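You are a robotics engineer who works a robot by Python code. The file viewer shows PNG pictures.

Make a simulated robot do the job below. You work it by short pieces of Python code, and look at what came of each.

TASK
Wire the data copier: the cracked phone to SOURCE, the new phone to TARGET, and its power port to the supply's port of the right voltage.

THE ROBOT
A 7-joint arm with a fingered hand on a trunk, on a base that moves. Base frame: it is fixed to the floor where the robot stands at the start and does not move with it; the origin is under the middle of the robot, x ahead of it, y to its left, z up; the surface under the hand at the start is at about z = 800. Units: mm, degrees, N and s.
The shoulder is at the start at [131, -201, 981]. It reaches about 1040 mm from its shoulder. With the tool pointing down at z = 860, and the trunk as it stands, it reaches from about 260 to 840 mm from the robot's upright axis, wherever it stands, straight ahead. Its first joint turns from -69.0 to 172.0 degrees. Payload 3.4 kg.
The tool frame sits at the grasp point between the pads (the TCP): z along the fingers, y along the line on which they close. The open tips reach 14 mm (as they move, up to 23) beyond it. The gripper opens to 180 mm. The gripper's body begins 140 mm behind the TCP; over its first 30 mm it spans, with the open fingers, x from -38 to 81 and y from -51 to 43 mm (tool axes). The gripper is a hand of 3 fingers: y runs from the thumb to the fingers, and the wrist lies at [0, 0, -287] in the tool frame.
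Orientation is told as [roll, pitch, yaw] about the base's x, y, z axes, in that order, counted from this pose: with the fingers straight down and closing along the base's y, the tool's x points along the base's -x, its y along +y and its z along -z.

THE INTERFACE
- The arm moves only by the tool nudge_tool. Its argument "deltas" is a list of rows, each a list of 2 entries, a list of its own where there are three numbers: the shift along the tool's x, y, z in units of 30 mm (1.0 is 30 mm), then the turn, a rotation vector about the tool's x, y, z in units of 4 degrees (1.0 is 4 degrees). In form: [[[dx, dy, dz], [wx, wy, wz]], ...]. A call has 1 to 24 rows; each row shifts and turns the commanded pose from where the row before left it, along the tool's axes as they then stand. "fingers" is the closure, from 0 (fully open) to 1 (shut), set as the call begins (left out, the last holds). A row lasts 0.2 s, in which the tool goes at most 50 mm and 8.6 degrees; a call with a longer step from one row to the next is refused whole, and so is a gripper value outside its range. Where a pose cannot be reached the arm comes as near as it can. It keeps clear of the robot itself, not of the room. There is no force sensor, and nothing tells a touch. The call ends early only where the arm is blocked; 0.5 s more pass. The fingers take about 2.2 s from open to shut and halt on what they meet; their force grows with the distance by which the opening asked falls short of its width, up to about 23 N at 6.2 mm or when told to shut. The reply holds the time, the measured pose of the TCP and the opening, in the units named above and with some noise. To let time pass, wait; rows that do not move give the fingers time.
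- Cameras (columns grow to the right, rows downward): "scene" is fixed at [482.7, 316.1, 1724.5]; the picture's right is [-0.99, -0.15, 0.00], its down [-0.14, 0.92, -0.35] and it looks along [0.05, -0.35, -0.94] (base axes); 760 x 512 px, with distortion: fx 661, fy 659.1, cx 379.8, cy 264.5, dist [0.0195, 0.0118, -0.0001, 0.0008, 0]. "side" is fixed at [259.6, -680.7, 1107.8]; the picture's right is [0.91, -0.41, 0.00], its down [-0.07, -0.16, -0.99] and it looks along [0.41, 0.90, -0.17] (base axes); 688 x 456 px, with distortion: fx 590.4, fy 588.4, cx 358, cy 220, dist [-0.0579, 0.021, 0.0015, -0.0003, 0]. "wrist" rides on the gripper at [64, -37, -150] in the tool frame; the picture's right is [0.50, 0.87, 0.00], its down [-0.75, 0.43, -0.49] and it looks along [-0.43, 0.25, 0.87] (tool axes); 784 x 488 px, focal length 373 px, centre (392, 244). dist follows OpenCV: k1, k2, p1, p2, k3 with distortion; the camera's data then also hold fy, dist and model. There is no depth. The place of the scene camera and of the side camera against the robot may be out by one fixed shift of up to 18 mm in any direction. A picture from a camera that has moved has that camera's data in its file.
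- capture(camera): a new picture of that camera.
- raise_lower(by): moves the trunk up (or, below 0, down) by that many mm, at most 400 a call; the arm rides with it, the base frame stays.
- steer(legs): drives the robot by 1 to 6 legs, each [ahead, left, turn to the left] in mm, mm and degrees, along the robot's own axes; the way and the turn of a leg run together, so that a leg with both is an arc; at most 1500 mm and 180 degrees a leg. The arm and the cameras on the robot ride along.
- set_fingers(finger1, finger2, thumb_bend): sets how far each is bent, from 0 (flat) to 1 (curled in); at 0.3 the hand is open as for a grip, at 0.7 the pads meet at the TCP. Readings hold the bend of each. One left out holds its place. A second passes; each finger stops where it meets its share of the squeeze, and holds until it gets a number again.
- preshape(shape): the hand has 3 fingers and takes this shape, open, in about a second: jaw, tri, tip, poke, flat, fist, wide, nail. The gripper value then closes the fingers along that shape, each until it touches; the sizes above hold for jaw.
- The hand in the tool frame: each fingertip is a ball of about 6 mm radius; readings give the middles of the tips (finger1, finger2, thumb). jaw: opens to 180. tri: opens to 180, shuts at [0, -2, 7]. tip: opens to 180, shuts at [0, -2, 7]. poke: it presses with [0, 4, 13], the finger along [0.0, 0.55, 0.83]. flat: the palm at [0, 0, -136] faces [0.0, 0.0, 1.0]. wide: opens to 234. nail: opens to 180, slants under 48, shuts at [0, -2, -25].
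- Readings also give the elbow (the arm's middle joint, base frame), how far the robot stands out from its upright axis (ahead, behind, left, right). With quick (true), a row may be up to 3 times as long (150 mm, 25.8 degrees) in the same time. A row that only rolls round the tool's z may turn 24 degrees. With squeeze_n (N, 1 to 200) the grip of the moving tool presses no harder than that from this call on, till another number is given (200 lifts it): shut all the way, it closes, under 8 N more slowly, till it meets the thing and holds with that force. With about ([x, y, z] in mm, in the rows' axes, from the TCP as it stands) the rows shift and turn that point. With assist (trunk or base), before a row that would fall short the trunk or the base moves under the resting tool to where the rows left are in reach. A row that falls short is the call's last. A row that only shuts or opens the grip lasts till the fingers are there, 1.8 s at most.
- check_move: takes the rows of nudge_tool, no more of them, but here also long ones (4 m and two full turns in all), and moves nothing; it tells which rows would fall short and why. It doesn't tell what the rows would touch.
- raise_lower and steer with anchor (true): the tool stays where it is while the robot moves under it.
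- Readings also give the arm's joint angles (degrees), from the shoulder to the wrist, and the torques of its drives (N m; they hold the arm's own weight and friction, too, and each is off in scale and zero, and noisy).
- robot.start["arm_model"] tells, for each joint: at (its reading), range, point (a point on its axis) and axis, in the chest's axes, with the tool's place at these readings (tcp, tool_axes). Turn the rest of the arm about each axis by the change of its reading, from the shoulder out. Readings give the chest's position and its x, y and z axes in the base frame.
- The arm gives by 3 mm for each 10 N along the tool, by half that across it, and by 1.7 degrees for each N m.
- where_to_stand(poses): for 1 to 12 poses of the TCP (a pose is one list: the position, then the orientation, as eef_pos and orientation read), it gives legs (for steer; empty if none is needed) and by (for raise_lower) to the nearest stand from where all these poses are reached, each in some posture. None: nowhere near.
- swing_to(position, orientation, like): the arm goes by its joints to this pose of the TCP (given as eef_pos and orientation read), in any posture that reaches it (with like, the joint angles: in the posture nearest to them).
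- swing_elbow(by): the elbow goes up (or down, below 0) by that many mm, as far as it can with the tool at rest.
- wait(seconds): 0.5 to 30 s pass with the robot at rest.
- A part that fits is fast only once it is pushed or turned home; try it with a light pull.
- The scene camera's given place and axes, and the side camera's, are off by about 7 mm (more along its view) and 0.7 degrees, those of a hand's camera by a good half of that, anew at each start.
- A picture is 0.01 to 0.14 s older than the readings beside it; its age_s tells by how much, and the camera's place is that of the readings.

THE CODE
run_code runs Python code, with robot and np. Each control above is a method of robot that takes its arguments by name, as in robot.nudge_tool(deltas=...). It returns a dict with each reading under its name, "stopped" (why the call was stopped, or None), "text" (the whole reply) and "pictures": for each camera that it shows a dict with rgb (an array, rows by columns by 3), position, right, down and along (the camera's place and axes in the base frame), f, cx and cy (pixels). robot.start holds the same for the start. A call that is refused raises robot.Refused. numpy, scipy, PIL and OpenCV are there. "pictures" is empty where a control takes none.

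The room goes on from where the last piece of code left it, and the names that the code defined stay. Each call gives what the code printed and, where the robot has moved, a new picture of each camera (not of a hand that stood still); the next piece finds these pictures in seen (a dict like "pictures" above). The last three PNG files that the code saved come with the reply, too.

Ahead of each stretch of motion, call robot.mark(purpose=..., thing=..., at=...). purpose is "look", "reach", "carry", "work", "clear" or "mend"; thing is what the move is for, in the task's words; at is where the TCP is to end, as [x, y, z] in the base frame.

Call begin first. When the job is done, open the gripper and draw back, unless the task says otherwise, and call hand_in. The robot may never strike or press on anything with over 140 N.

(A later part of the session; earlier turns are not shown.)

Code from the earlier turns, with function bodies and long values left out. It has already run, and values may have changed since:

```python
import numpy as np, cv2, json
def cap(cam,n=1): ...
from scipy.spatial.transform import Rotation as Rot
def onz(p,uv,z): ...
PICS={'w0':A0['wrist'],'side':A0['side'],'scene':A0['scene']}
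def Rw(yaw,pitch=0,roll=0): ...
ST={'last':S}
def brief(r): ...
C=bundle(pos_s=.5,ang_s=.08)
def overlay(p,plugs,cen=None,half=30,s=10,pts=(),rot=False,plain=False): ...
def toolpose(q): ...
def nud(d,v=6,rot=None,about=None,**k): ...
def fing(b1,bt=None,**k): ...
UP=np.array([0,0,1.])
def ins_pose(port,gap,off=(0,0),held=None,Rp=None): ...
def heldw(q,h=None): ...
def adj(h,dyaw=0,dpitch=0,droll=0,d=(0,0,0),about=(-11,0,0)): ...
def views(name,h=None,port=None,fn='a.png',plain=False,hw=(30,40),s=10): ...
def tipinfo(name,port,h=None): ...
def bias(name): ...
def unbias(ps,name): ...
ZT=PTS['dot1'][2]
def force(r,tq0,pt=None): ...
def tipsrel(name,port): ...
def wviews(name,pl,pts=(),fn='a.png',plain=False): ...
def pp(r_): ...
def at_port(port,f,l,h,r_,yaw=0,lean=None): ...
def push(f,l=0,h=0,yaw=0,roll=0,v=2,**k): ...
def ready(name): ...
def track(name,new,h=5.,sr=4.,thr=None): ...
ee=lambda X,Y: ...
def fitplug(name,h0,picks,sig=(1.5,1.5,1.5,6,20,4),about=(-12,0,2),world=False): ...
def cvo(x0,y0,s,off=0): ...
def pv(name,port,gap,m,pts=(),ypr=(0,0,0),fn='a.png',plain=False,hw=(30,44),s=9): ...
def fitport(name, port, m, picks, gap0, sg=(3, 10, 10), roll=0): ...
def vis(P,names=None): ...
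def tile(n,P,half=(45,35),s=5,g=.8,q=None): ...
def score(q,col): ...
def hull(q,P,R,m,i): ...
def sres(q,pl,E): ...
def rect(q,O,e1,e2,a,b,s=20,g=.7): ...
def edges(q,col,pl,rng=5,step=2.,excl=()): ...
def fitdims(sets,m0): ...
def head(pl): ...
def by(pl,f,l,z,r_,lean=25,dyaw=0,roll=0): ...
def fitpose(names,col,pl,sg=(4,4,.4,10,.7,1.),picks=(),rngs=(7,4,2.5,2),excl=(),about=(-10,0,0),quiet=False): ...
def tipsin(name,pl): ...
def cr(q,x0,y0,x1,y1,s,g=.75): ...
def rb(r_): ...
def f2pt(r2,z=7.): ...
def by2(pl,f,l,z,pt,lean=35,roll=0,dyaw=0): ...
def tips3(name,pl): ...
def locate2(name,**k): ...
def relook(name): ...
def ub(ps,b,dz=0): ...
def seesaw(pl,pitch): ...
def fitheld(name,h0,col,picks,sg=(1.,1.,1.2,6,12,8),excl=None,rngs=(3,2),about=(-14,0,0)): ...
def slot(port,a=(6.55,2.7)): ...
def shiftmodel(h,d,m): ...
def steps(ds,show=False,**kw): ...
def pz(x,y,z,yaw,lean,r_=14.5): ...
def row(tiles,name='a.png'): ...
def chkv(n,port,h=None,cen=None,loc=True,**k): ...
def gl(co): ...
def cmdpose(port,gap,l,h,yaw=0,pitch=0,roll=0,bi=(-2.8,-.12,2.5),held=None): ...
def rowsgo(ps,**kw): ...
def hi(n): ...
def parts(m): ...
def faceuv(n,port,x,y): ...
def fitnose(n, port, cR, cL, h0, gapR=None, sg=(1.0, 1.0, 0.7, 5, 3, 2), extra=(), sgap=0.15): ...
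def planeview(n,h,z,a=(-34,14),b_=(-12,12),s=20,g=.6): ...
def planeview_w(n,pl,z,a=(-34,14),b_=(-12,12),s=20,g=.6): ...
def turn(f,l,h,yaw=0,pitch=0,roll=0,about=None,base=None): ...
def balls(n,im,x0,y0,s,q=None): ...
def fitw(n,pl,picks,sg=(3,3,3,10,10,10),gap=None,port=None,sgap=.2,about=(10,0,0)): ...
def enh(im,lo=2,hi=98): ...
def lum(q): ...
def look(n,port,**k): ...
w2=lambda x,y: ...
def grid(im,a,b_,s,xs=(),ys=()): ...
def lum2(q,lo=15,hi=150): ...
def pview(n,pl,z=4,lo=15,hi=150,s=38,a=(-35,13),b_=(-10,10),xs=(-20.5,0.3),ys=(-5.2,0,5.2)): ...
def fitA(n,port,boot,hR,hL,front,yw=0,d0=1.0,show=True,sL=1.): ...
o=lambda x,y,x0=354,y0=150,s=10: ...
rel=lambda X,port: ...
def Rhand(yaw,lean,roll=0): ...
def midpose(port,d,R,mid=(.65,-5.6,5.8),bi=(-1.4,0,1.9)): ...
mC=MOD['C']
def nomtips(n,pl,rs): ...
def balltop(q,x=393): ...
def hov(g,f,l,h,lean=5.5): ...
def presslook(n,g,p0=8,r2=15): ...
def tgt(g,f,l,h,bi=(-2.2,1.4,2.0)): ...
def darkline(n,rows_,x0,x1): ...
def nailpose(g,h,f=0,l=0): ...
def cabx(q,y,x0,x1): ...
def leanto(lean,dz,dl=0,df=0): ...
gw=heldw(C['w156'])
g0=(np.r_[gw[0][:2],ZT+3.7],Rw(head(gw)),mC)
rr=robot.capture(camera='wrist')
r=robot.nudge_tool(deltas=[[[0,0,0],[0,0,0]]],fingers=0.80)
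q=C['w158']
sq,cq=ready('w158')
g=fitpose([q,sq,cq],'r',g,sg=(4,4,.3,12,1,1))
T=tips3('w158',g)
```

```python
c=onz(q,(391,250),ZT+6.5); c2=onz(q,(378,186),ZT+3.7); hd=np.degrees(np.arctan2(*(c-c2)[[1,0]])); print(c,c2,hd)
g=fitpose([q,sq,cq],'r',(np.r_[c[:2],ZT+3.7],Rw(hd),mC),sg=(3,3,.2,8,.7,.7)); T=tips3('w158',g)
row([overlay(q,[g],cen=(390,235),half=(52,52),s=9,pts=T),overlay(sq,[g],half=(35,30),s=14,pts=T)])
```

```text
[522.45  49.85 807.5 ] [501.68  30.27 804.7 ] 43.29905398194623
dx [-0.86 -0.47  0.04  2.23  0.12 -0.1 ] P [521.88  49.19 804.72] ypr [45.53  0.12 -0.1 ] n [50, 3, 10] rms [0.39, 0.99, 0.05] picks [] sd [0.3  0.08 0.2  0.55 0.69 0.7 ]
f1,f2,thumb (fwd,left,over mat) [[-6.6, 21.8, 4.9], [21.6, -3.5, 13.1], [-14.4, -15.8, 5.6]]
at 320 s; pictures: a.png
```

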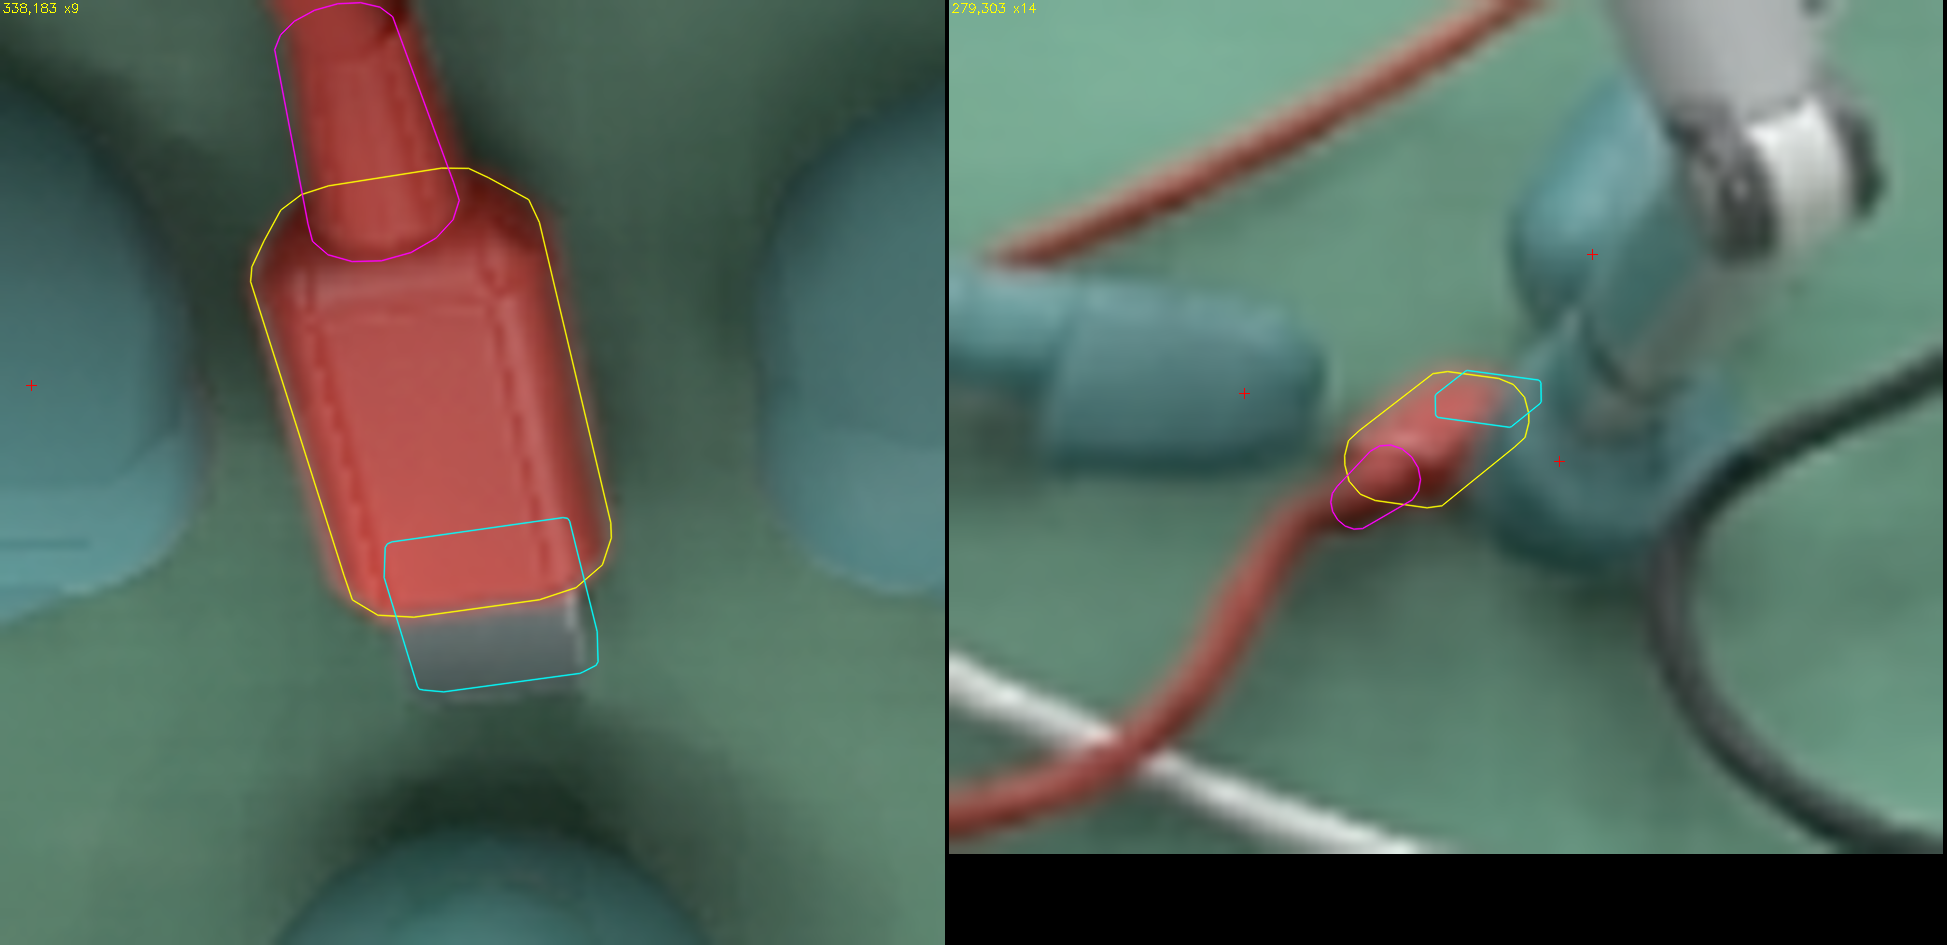

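```python
PIN=np.array([6.15,-3.55,-25.])
def nail2(g,d,h,lean,l=0,dyaw=0,roll=0):
    y=head(g); R=Rw(y+dyaw,-lean,roll)@Rw(-30)@np.diag([-1.,1,-1]); P=g[0]+Rw(y)@np.array([-d,l,0]); P[2]=ZT+h
    return P-R@PIN,R
b=(np.array([2.0,-0.4,-1.0]),Rot.from_rotvec(np.radians([-.3,.05,0])).as_matrix())
tq0=np.array(r['joint torques'])
robot.mark(purpose='reach',thing='red cable small plug',at=[522,49,782])
ps=[ub(nail2(g,9.5,8,13.5,l=1.5,dyaw=-6),b),ub(nail2(g,12.5,8,12.5,dyaw=-1),b),ub(nail2(g,12.7,6.5,12.5,dyaw=-1),b),ub(nail2(g,12.7,5.0,12.5,dyaw=-1),b)]
r=rowsgo(ps,fingers=0.84); brief(r); print('F',force(r,tq0))
locate2('w159'); q=C['w159']; sq,cq=ready('w159')
g=fitpose([q,sq,cq],'r',g,sg=(3,3,.2,8,.7,.7)); T=tips3('w159',g)
row([overlay(q,[g],cen=(390,240),half=(52,52),s=9,pts=T),overlay(sq,[g],half=(35,30),s=14,pts=T)])
```

```text
{'stopped': None, 'clock': 321.8, 'eef_pos': [523.0, 48.6, 785.4], 'orientation': [5.9, -10.7, 14.0], 'bend': [0.69, 0.69, 0.48], 'fingertips': [[18.3, 9.4, -25.2], [-17.8, 10.0, -24.3], [-0.2, -18.9, -25.1]], 'joint angles': [113.0, 51.6, -78.8, 82.9, -88.7, 90.0, 107.0], 'joint torques': [20.57, -0.04, 7.59, -1.25, -0.1, -0.11, 0.0], 'elbow': [193.8, -198.8, 992.1]}
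F [ 1.84  0.45 -1.75]
w159 [('cCO', 0.93, [-0.9, 1.4]), ('cDA', 0.94, [-0.3, 0.4]), ('dot4', 0.95, [0.3, 1.9])]
cost 9.0 n 3
w159 tool [521.65  48.18 784.6 ] minus cmd [-2.14 -0.21  2.48] [-0.11 -0.07  0.04]
dx [-0.14 -0.17 -0.01 -0.37  0.07 -0.06] P [521.95  48.93 804.7 ] ypr [45.16  0.19 -0.16] n [47, 3, 10] rms [0.38, 0.61, 0.24] picks [] sd [0.32 0.08 0.2  0.55 0.68 0.7 ]
f1,f2,thumb (fwd,left,over mat) [[-16.8, 17.3, 5.8], [14.1, -0.6, 11.7], [-15.3, -16.5, 6.3]]
at 322 s; pictures: scene, wrist, side, a.png
```

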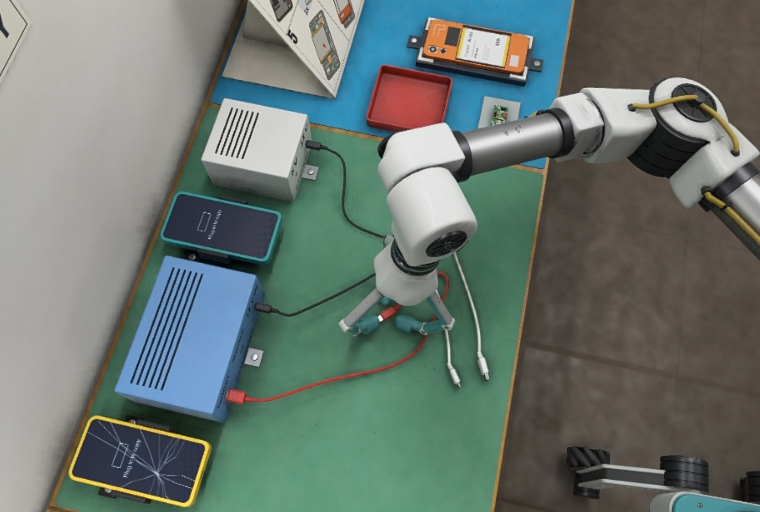

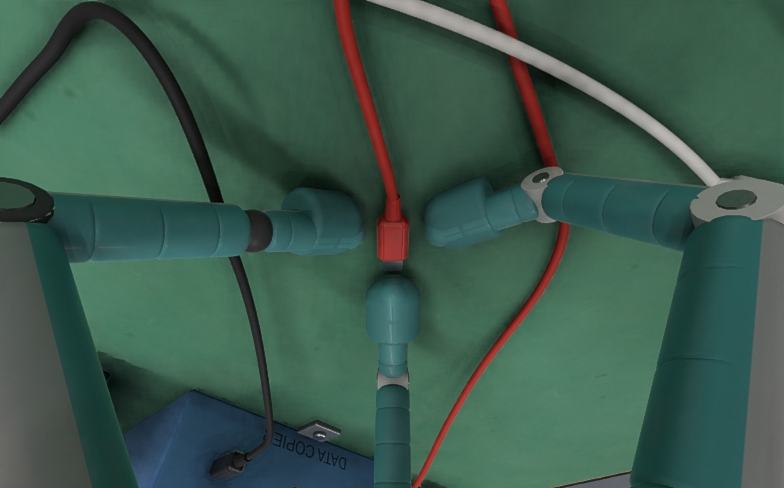

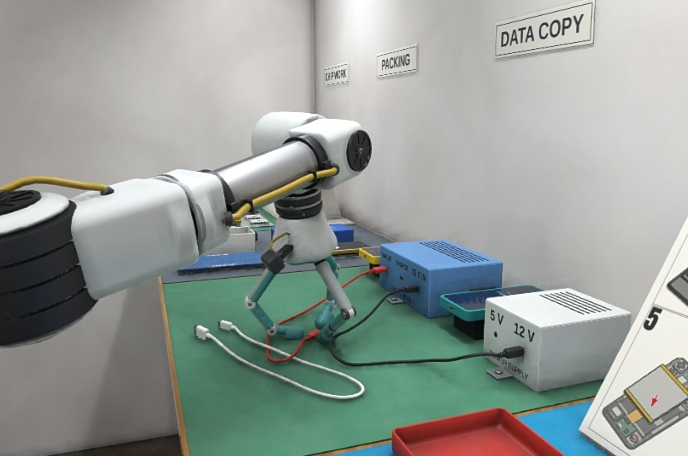

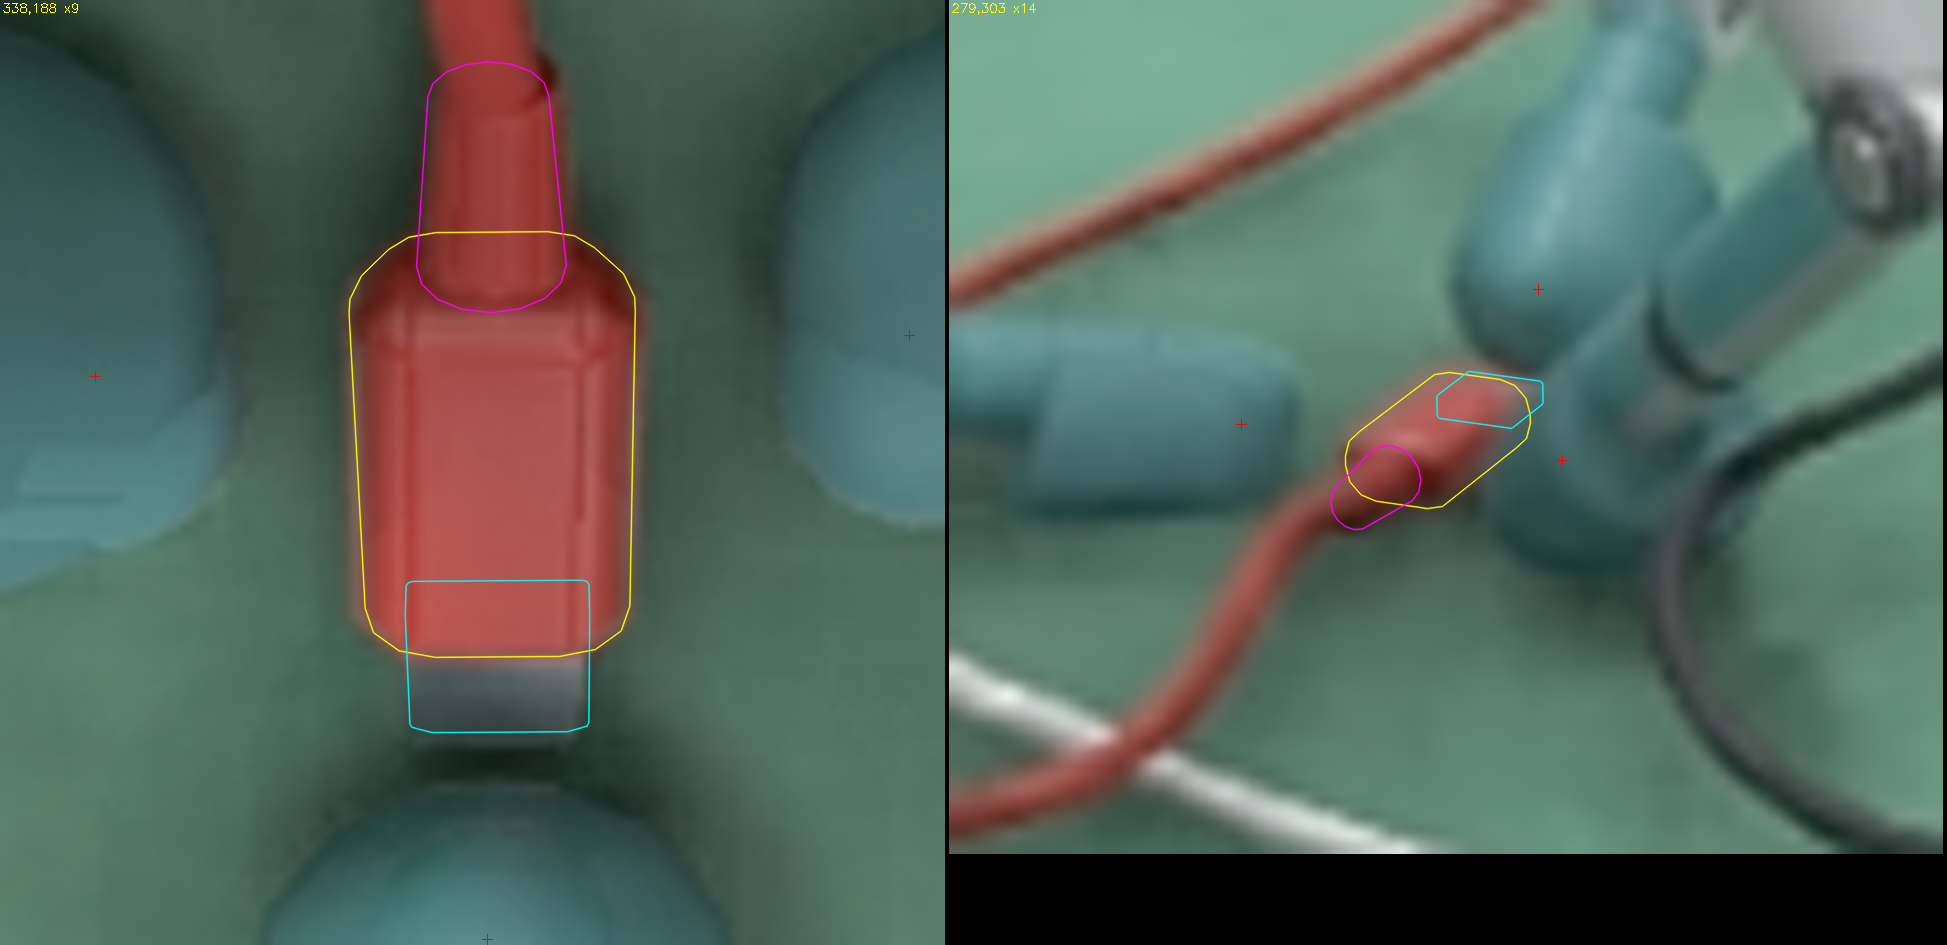

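```python
P0,Rq=ST['cmd']
r=rowsgo([(P0-UP*1.8,Rq)]); brief(r); print('F',force(r,tq0))
locate2('w160'); q=C['w160']; sq,cq=ready('w160')
g1=fitpose([q],'r',g,sg=(3,3,.05,8,.3,.3)); T=tips3('w160',g1)
row([overlay(q,[g1],cen=(390,240),half=(52,52),s=9,pts=T),overlay(sq,[g],cen=(305,332),half=(48,30),s=10,pts=T)])
```

```text
{'stopped': None, 'clock': 322.4, 'eef_pos': [523.0, 48.5, 784.7], 'orientation': [5.9, -10.8, 13.9], 'bend': [0.69, 0.69, 0.48], 'fingertips': [[18.3, 9.4, -25.2], [-17.8, 10.0, -24.3], [-0.4, -20.4, -24.7]], 'joint angles': [113.0, 51.5, -78.8, 82.9, -88.7, 90.0, 107.1], 'joint torques': [17.43, -0.68, 6.65, -0.61, -0.27, -0.28, 0.01], 'elbow': [193.5, -198.1, 994.2]}
F [ 2.62  1.81 -5.94]
w160 [('cCO', 0.93, [-1.2, 1.0]), ('cDA', 0.94, [-0.5, 0.0]), ('dot4', 0.95, [0.6, 1.0])]
cost 7.1 n 3
w160 tool [521.59  49.02 784.77] minus cmd [-2.2   0.63  4.44] [-0.07 -0.2  -0.05]
dx [-0.2   0.2  -0.   -0.08  0.02 -0.01] P [521.68  48.92 804.69] ypr [45.08  0.21 -0.16] n [46] rms [0.34] picks [] sd [0.29 0.08 0.05 0.55 0.3  0.3 ]
f1,f2,thumb (fwd,left,over mat) [[-16.1, 17.7, 5.9], [14.8, -0.1, 11.9], [-15.1, -17.4, 5.9]]
at 322 s; pictures: scene, wrist, side, a.png
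```

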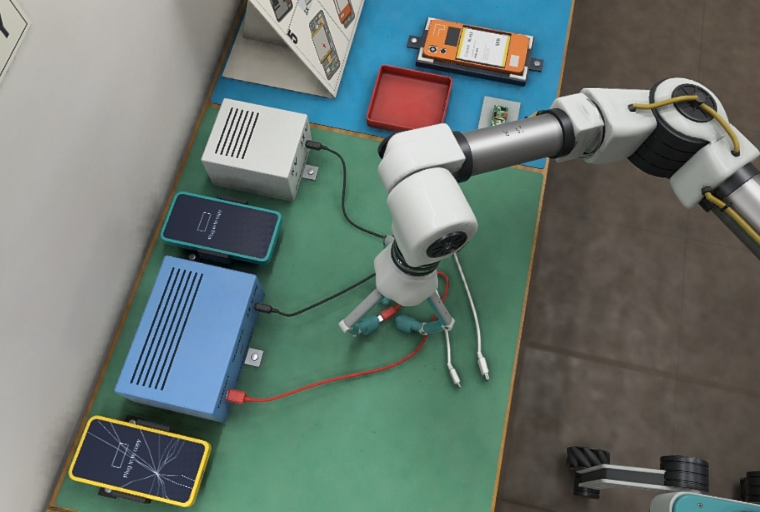

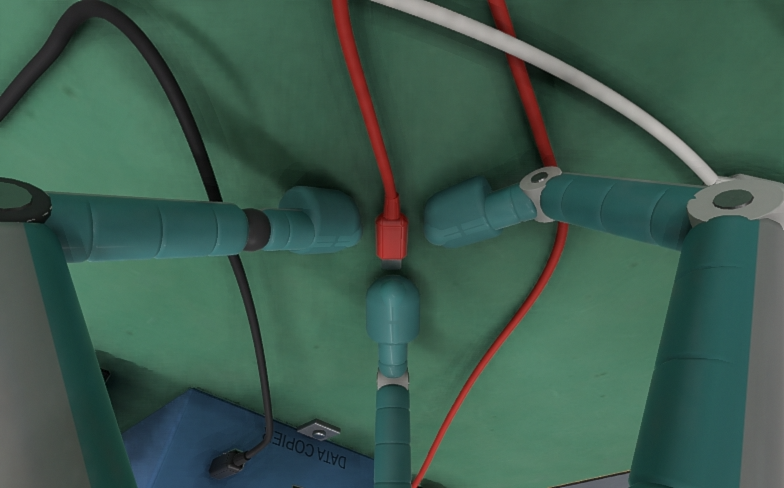

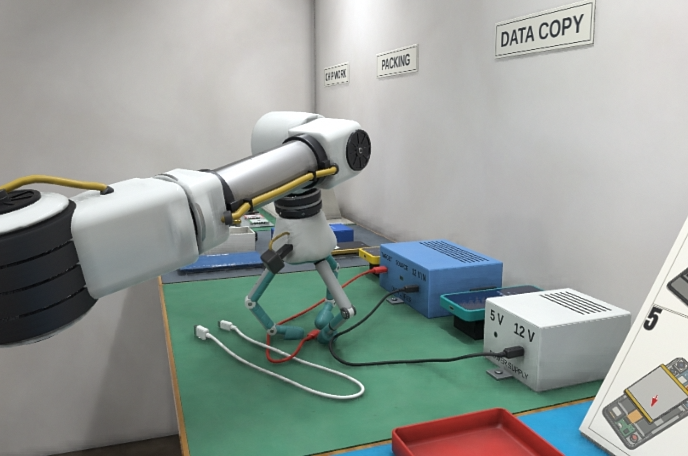

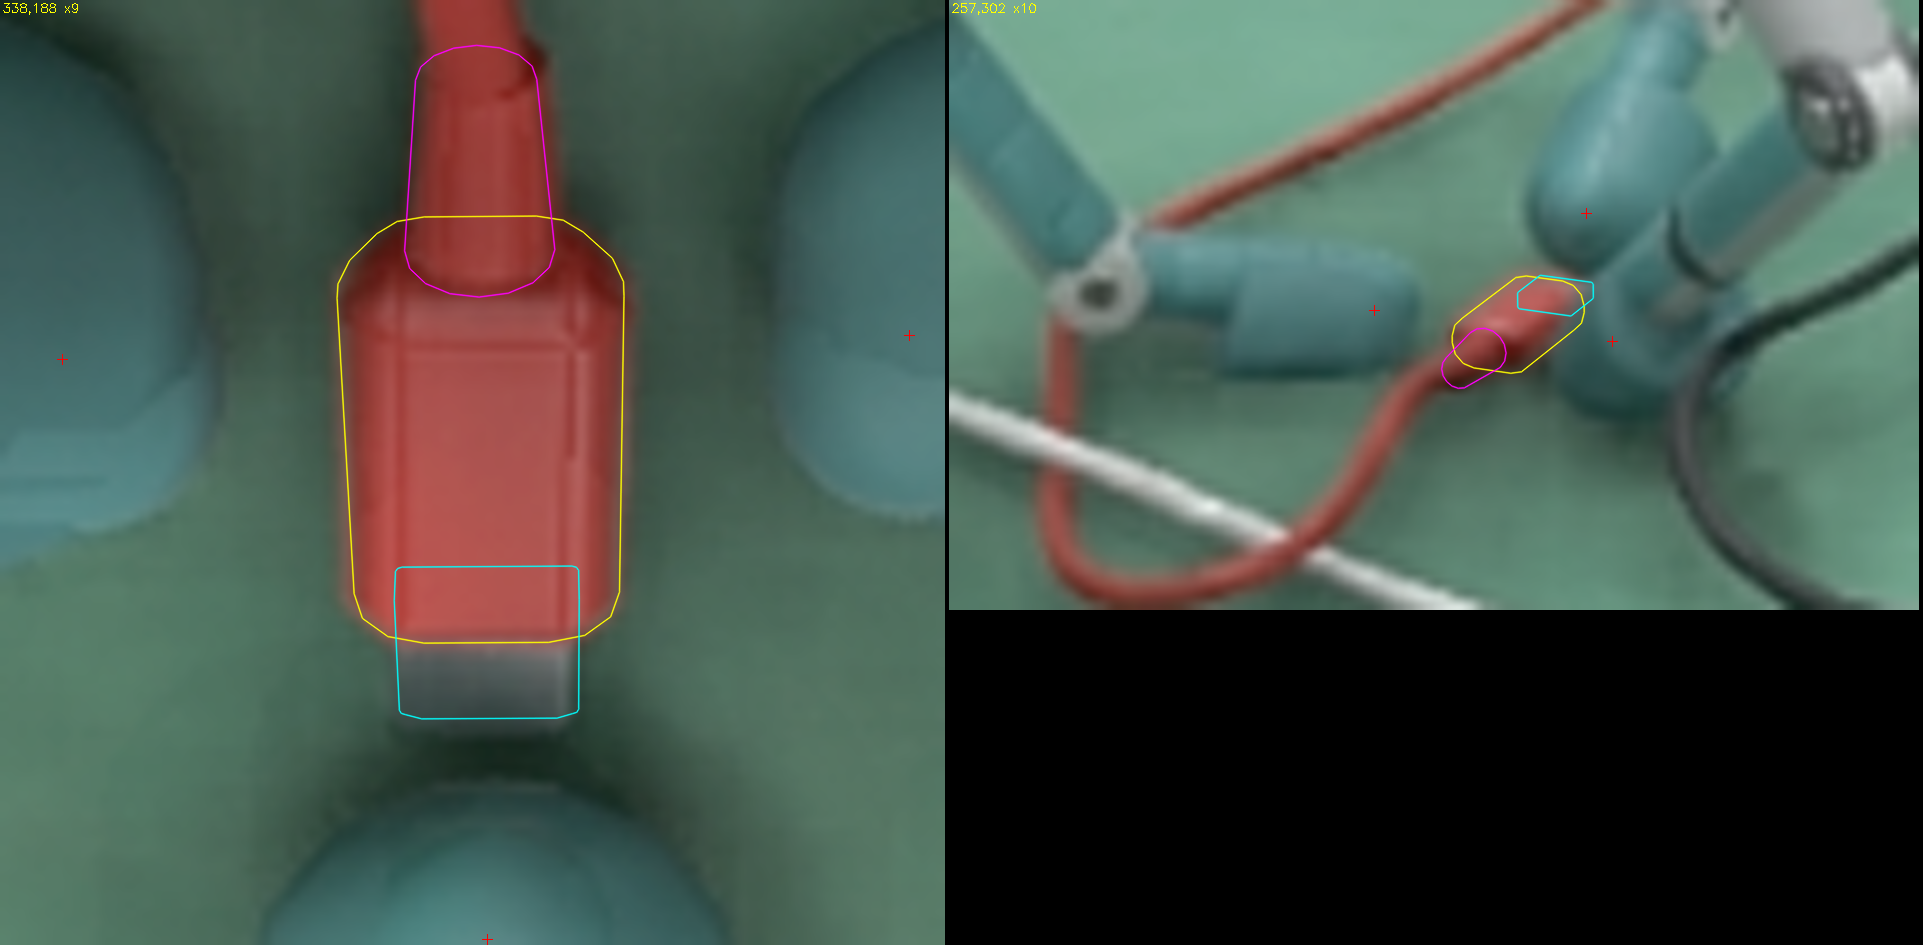

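```python
import linecache,re
ks=sorted([k for k in linecache.cache if re.fullmatch(r'code\d+',k)],key=lambda s:int(s[4:]))
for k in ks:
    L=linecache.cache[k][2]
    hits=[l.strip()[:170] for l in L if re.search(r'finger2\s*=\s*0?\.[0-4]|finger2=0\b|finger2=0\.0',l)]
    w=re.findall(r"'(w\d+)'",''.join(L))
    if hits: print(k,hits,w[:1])
for n in ['w34','w35','w36','w60','w61','w62','w69','w70','w71','w72','w73','w85','w86','w87','w88','w89','w90']:
    if n in PICS: print(n,PICS[n]['tips'][1])
```

```text
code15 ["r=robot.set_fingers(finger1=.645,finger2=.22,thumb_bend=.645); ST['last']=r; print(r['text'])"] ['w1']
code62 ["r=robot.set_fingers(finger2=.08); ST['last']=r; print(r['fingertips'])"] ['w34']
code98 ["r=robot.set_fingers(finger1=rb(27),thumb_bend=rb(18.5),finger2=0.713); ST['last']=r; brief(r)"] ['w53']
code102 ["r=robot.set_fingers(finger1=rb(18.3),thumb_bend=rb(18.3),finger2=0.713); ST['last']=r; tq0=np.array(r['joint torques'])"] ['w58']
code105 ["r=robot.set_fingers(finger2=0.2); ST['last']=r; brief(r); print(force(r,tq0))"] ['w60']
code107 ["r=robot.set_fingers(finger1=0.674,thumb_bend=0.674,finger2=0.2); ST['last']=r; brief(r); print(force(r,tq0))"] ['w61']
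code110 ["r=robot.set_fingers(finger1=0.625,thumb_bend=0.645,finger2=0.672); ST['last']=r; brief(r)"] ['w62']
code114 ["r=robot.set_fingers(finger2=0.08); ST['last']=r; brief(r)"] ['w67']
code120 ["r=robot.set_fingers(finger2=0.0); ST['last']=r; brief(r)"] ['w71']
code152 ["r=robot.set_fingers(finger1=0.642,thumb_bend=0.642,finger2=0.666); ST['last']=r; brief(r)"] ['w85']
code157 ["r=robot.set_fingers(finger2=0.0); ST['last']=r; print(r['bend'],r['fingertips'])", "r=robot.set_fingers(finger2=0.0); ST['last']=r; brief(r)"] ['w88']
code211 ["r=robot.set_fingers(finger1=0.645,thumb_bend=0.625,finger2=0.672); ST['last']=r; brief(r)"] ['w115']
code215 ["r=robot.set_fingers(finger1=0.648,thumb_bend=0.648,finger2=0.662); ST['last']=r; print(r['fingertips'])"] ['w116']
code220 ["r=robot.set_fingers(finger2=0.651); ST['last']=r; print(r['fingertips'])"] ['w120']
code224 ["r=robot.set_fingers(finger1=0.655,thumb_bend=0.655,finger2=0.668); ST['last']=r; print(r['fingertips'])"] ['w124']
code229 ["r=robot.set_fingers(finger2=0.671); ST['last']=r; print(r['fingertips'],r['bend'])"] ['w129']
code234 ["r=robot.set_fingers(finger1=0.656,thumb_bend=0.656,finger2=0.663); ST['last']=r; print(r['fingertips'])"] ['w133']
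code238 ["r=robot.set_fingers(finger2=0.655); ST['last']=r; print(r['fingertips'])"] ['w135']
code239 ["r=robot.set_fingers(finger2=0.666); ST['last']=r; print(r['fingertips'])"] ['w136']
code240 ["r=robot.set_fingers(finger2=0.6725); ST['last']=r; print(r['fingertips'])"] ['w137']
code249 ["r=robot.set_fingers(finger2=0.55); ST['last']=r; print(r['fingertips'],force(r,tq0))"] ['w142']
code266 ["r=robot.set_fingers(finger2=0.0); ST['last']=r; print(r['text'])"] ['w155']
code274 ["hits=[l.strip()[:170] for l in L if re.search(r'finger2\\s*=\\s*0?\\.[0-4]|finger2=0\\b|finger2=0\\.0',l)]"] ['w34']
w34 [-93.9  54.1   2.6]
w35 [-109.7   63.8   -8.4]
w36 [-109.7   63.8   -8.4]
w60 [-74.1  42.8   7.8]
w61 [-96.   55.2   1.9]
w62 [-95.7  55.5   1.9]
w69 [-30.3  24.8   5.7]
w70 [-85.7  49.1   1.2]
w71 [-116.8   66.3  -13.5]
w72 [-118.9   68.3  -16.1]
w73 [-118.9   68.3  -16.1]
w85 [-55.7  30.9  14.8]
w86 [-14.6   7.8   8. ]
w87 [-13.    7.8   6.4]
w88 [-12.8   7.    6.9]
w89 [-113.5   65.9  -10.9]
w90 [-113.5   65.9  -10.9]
at 322 s; pictures: none, as the robot has not moved
```

```python
robot.mark(purpose='reach',thing='red cable small plug',at=[522,49,784])
r=robot.nudge_tool(deltas=[[[0,0,0],[0,0,0]]],fingers=1.0,squeeze_n=5); ST['last']=r; brief(r); print('F',force(r,tq0))
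locate2('w161'); q=C['w161']; sq,cq=ready('w161')
g1=fitpose([q],'r',g,sg=(3,3,.5,6,4,2),excl=[np.array([390,278,22])]); T=tips3('w161',g1)
row([overlay(q,[g1],cen=(390,235),half=(30,50),s=9,pts=T),overlay(q,[g1],cen=(390,235),half=(30,50),s=9,plain=True),overlay(sq,[g1],half=(22,22),s=18,pts=T)])
```

```text
{'stopped': None, 'clock': 323.3, 'eef_pos': [522.5, 47.6, 784.7], 'orientation': [6.0, -10.8, 13.9], 'bend': [0.72, 0.72, 0.48], 'fingertips': [[12.3, 6.4, -25.3], [-11.0, 6.4, -25.0], [0.4, -12.8, -25.5]], 'joint angles': [113.0, 51.5, -78.7, 82.7, -88.7, 90.0, 106.9], 'joint torques': [17.01, -1.94, 6.87, -0.17, 0.67, 0.0, -0.13], 'elbow': [194.5, -198.7, 994.5]}
F [ 0.11  3.54 -5.19]
w161 [('cCO', 0.93, [-0.5, 0.7]), ('cDA', 0.94, [0.2, -0.3])]
cost 5.6 n 2
w161 tool [522.15  48.38 784.74] minus cmd [-1.63 -0.01  4.41] [-0.03 -0.14 -0.09]
dx [ 1.14 -0.19 -0.24 -0.04  0.44 -0.  ] P [522.89  49.6  804.38] ypr [45.12  0.63 -0.16] n [46] rms [0.48] picks [] sd [0.53 0.08 0.56 0.63 2.73 1.95]
f1,f2,thumb (fwd,left,over mat) [[-13.9, 11.6, 6.8], [5.7, -0.2, 10.9], [-13.5, -11.0, 7.3]]
at 323 s; pictures: scene, wrist, side, a.png
```

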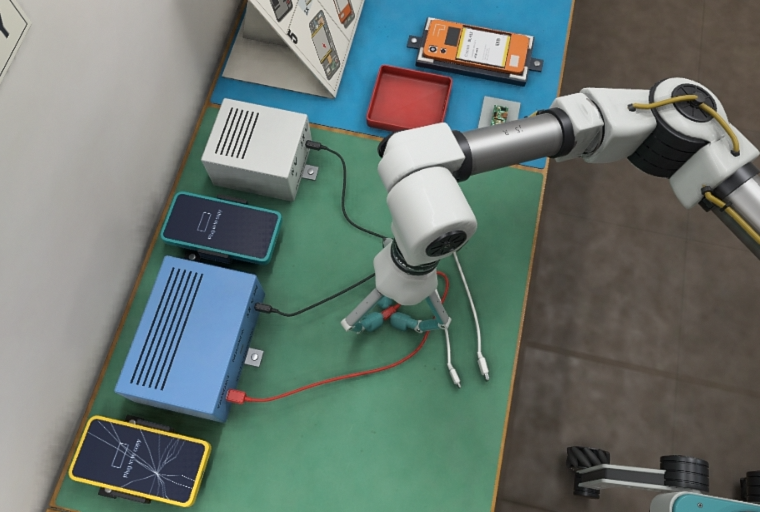

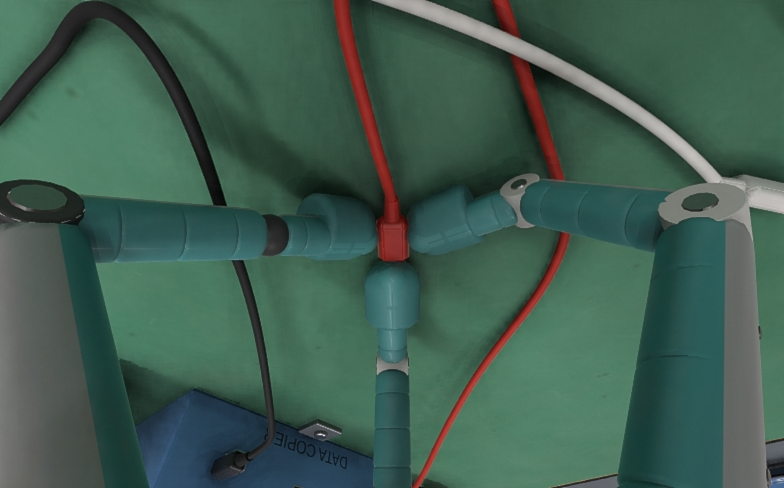

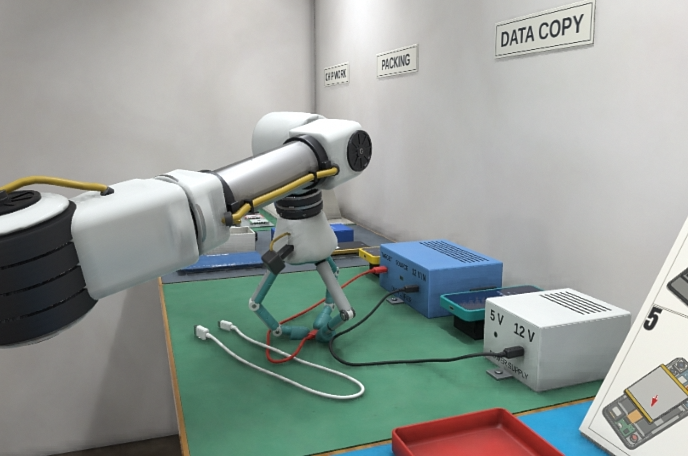

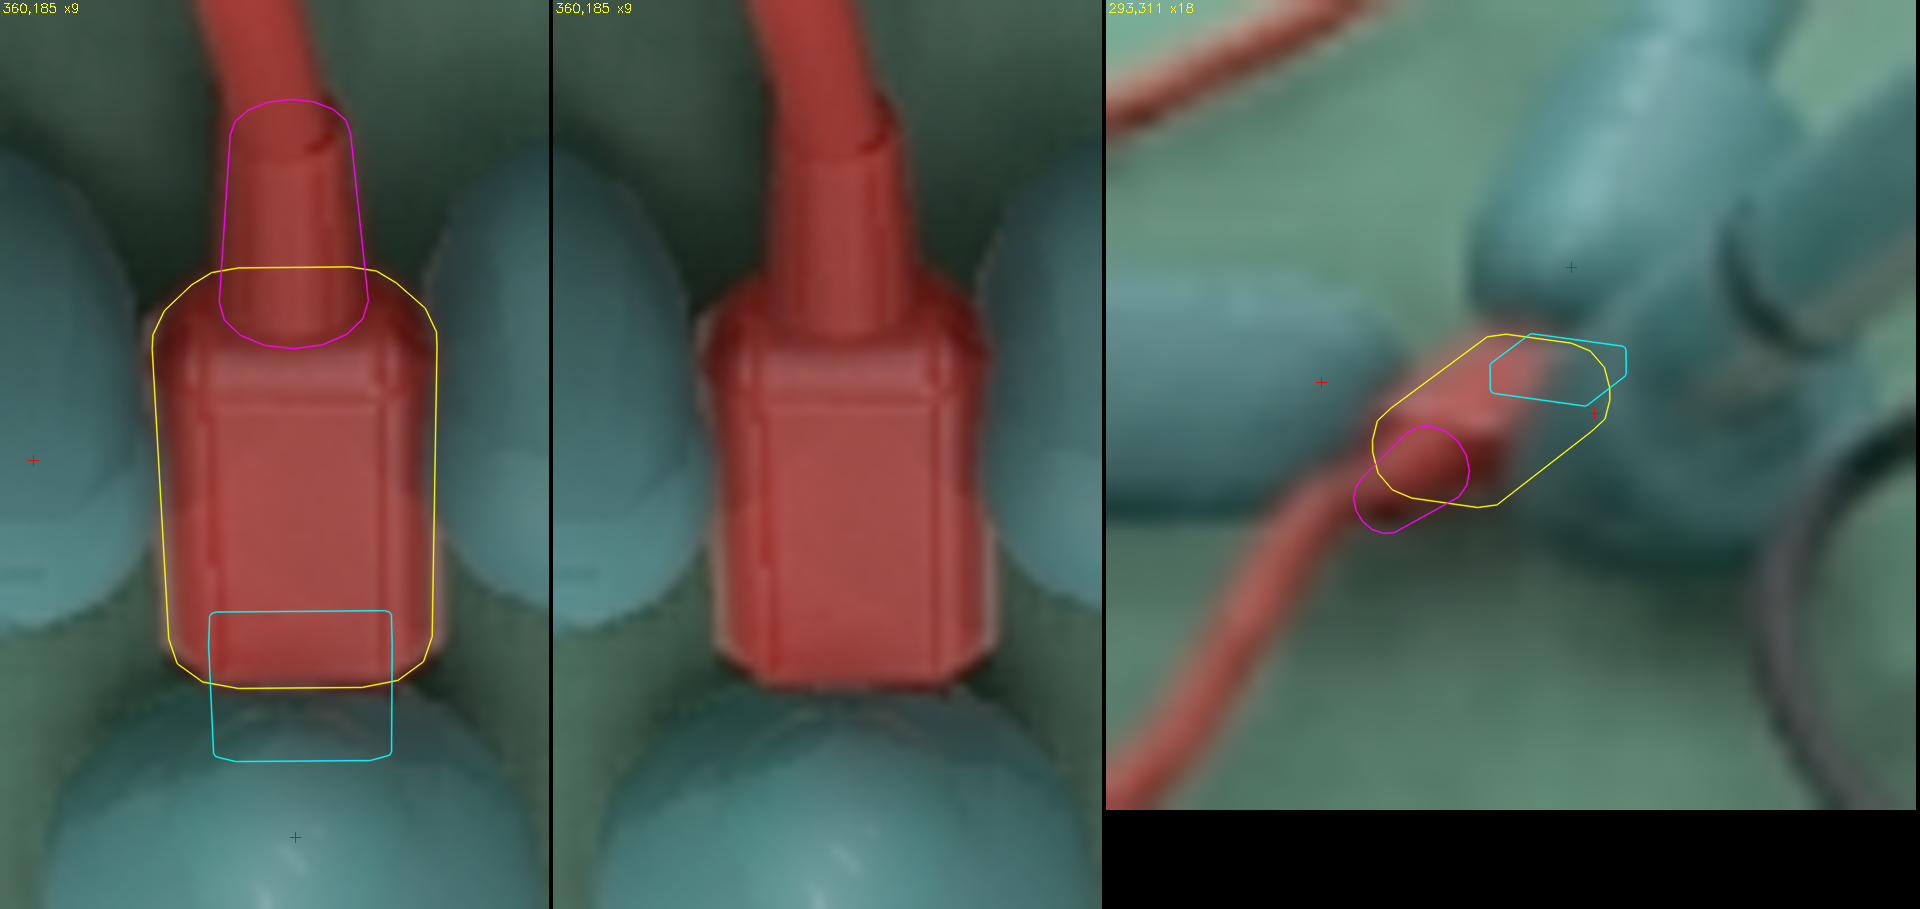

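```python
P,R=toolpose(C['w161']); HELD=(R.T@(np.r_[g1[0][:2],ZT+3.7]-P),R.T@Rw(head(g1)),mC); print(HELD[0])
P0,Rq=ST['cmd']
robot.mark(purpose='carry',thing='red cable small plug',at=[522,49,800])
r=rowsgo([(P0+UP*h,Rq) for h in (8,16,22)]); brief(r)
locate2('w162'); q=C['w162']; sq,cq=ready('w162')
g1=heldw(q); T=tips3('w162',g1)
row([overlay(q,[g1],cen=(390,235),half=(30,50),s=9,pts=T),overlay(q,[g1],cen=(390,235),half=(30,50),s=9,plain=True),overlay(sq,[g1],half=(22,22),s=18,pts=T)])
```

```text
[ -4.73   3.03 -19.2 ]
{'stopped': None, 'clock': 324.4, 'eef_pos': [523.8, 49.6, 801.9], 'orientation': [6.1, -10.6, 13.9], 'bend': [0.72, 0.73, 0.48], 'fingertips': [[11.0, 6.6, -26.0], [-9.2, 4.8, -25.4], [-1.0, -12.1, -26.6]], 'joint angles': [114.4, 51.1, -78.0, 82.1, -88.0, 91.8, 107.0], 'joint torques': [22.92, -1.08, 9.68, -0.76, 0.75, 0.02, -0.09], 'elbow': [196.9, -197.4, 1000.3]}
w162 [('psrc', 0.98, [-2.8, 0.2]), ('cCO', 0.92, [-1.4, 1.1]), ('cDA', 0.92, [-0.9, 0.1])]
cost 20.2 n 3
w162 tool [522.41  50.36 802.38] minus cmd [-1.37  1.98  0.06] [0.05 0.06 0.01]
f1,f2,thumb (fwd,left,over mat) [[-12.9, 11.1, 25.5], [3.3, -0.7, 28.4], [-12.2, -11.1, 26.3]]
at 324 s; pictures: scene, wrist, side, a.png
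```

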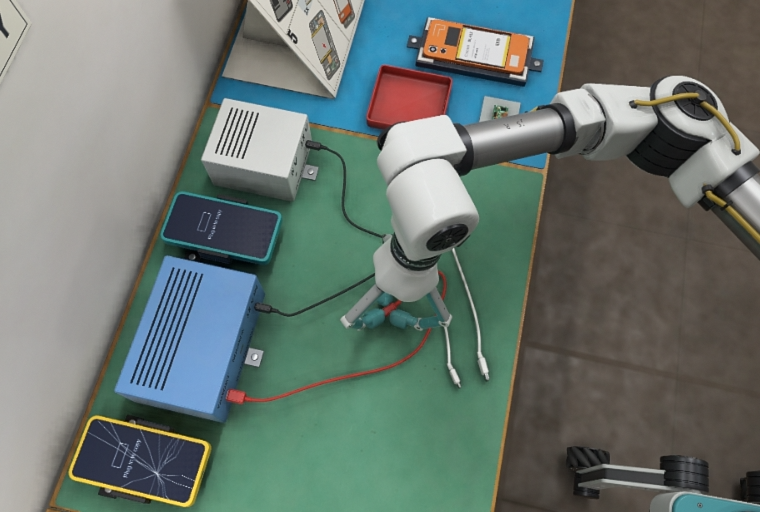

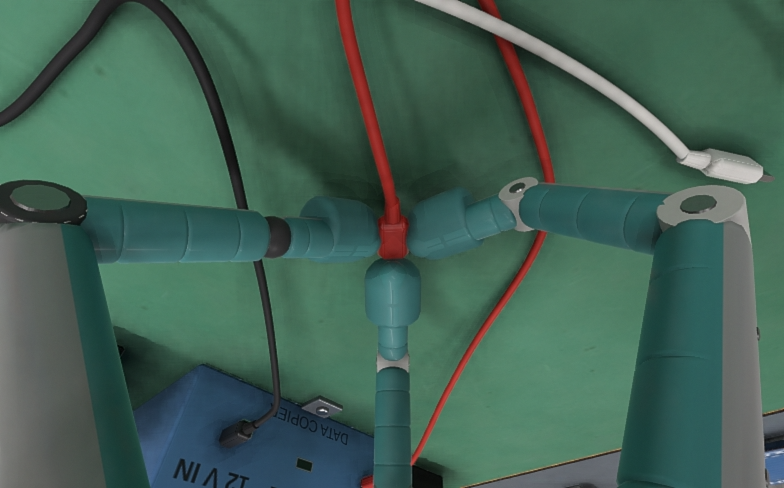

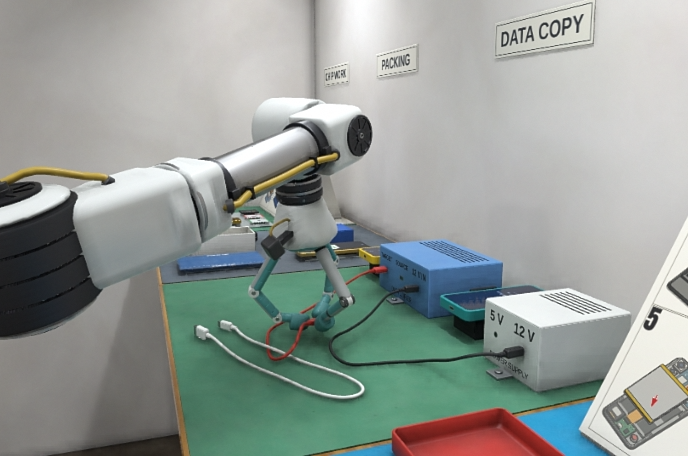

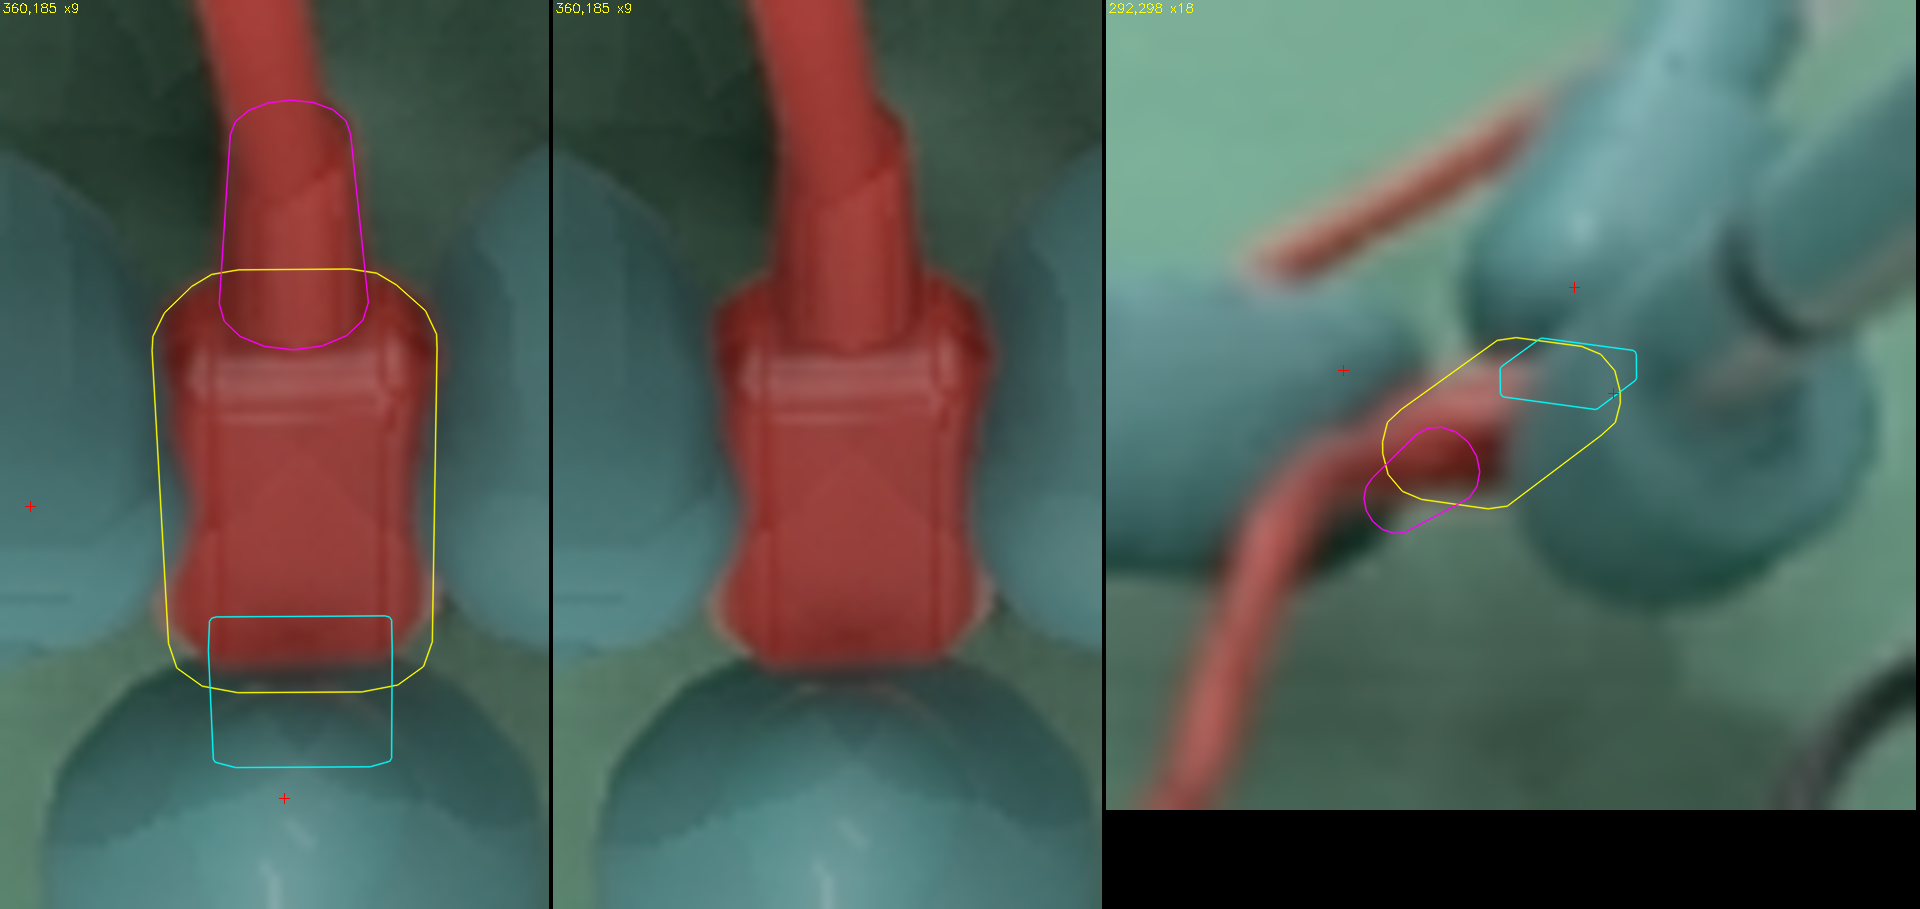

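```python
P0,Rq=ST['cmd']; pin=np.array([5.2,-3.,-25.]); a=P0+Rq@pin; B=Rw(44.2)
robot.mark(purpose='carry',thing='red cable small plug',at=[526,52,808])
r=rowsgo([leanto(5.5,2),leanto(11,4)],squeeze_n=10); brief(r)
qa=cap('wrist',1)
r=robot.set_fingers(finger2=0.0); ST['last']=r; print(r['bend'],r['fingertips'],r['clock'])
locate2('w163'); q=C['w163']; sq,cq=ready('w163')
HELD=adj(HELD,0,11,0,about=(-13,0,0))
g1=heldw(q); T=tips3('w163',g1)
row([overlay(qa,[],cen=(390,235),half=(30,50),s=9),overlay(q,[g1],cen=(390,235),half=(30,50),s=9,pts=T),overlay(sq,[g1],half=(22,22),s=18,pts=T)])
```

```text
{'stopped': None, 'clock': 325.3, 'eef_pos': [526.4, 51.2, 809.2], 'orientation': [12.3, -20.0, 12.3], 'bend': [0.72, 0.74, 0.48], 'fingertips': [[11.7, 6.0, -24.7], [-7.5, 4.7, -26.3], [0.0, -10.2, -26.6]], 'joint angles': [110.4, 57.9, -74.2, 88.5, -85.9, 81.7, 106.2], 'joint torques': [20.0, 0.83, 9.85, -0.46, 0.78, -0.3, -0.03], 'elbow': [162.9, -223.8, 987.6]}
[0.73, 0.58, 0.48] [[8.6, 7.6, -25.5], [-32.4, 19.2, -14.0], [0.0, -10.2, -26.6]] 326.7
w163 [('psrc', 0.98, [-2.3, 0.2]), ('dot1', 0.98, [0.6, 0.7]), ('cV', 0.99, [-0.2, 0.1]), ('c12', 0.97, [-0.3, -0.1]), ('cCE', 0.95, [-0.4, 0.0]), ('cCO', 0.91, [-1.1, 1.1]), ('cDA', 0.93, [-0.4, 0.1]), ('cET', 0.89, [-0.4, 0.1])]
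cost 23.9 n 8
w163 tool [525.33  51.15 809.52] minus cmd [-1.48 -0.17  0.64] [0.26 0.27 0.01]
f1,f2,thumb (fwd,left,over mat) [[-11.1, 10.7, 30.5], [31.3, -0.3, 36.3], [-13.1, -8.9, 30.9]]
at 327 s; pictures: scene, wrist, side, a.png
```

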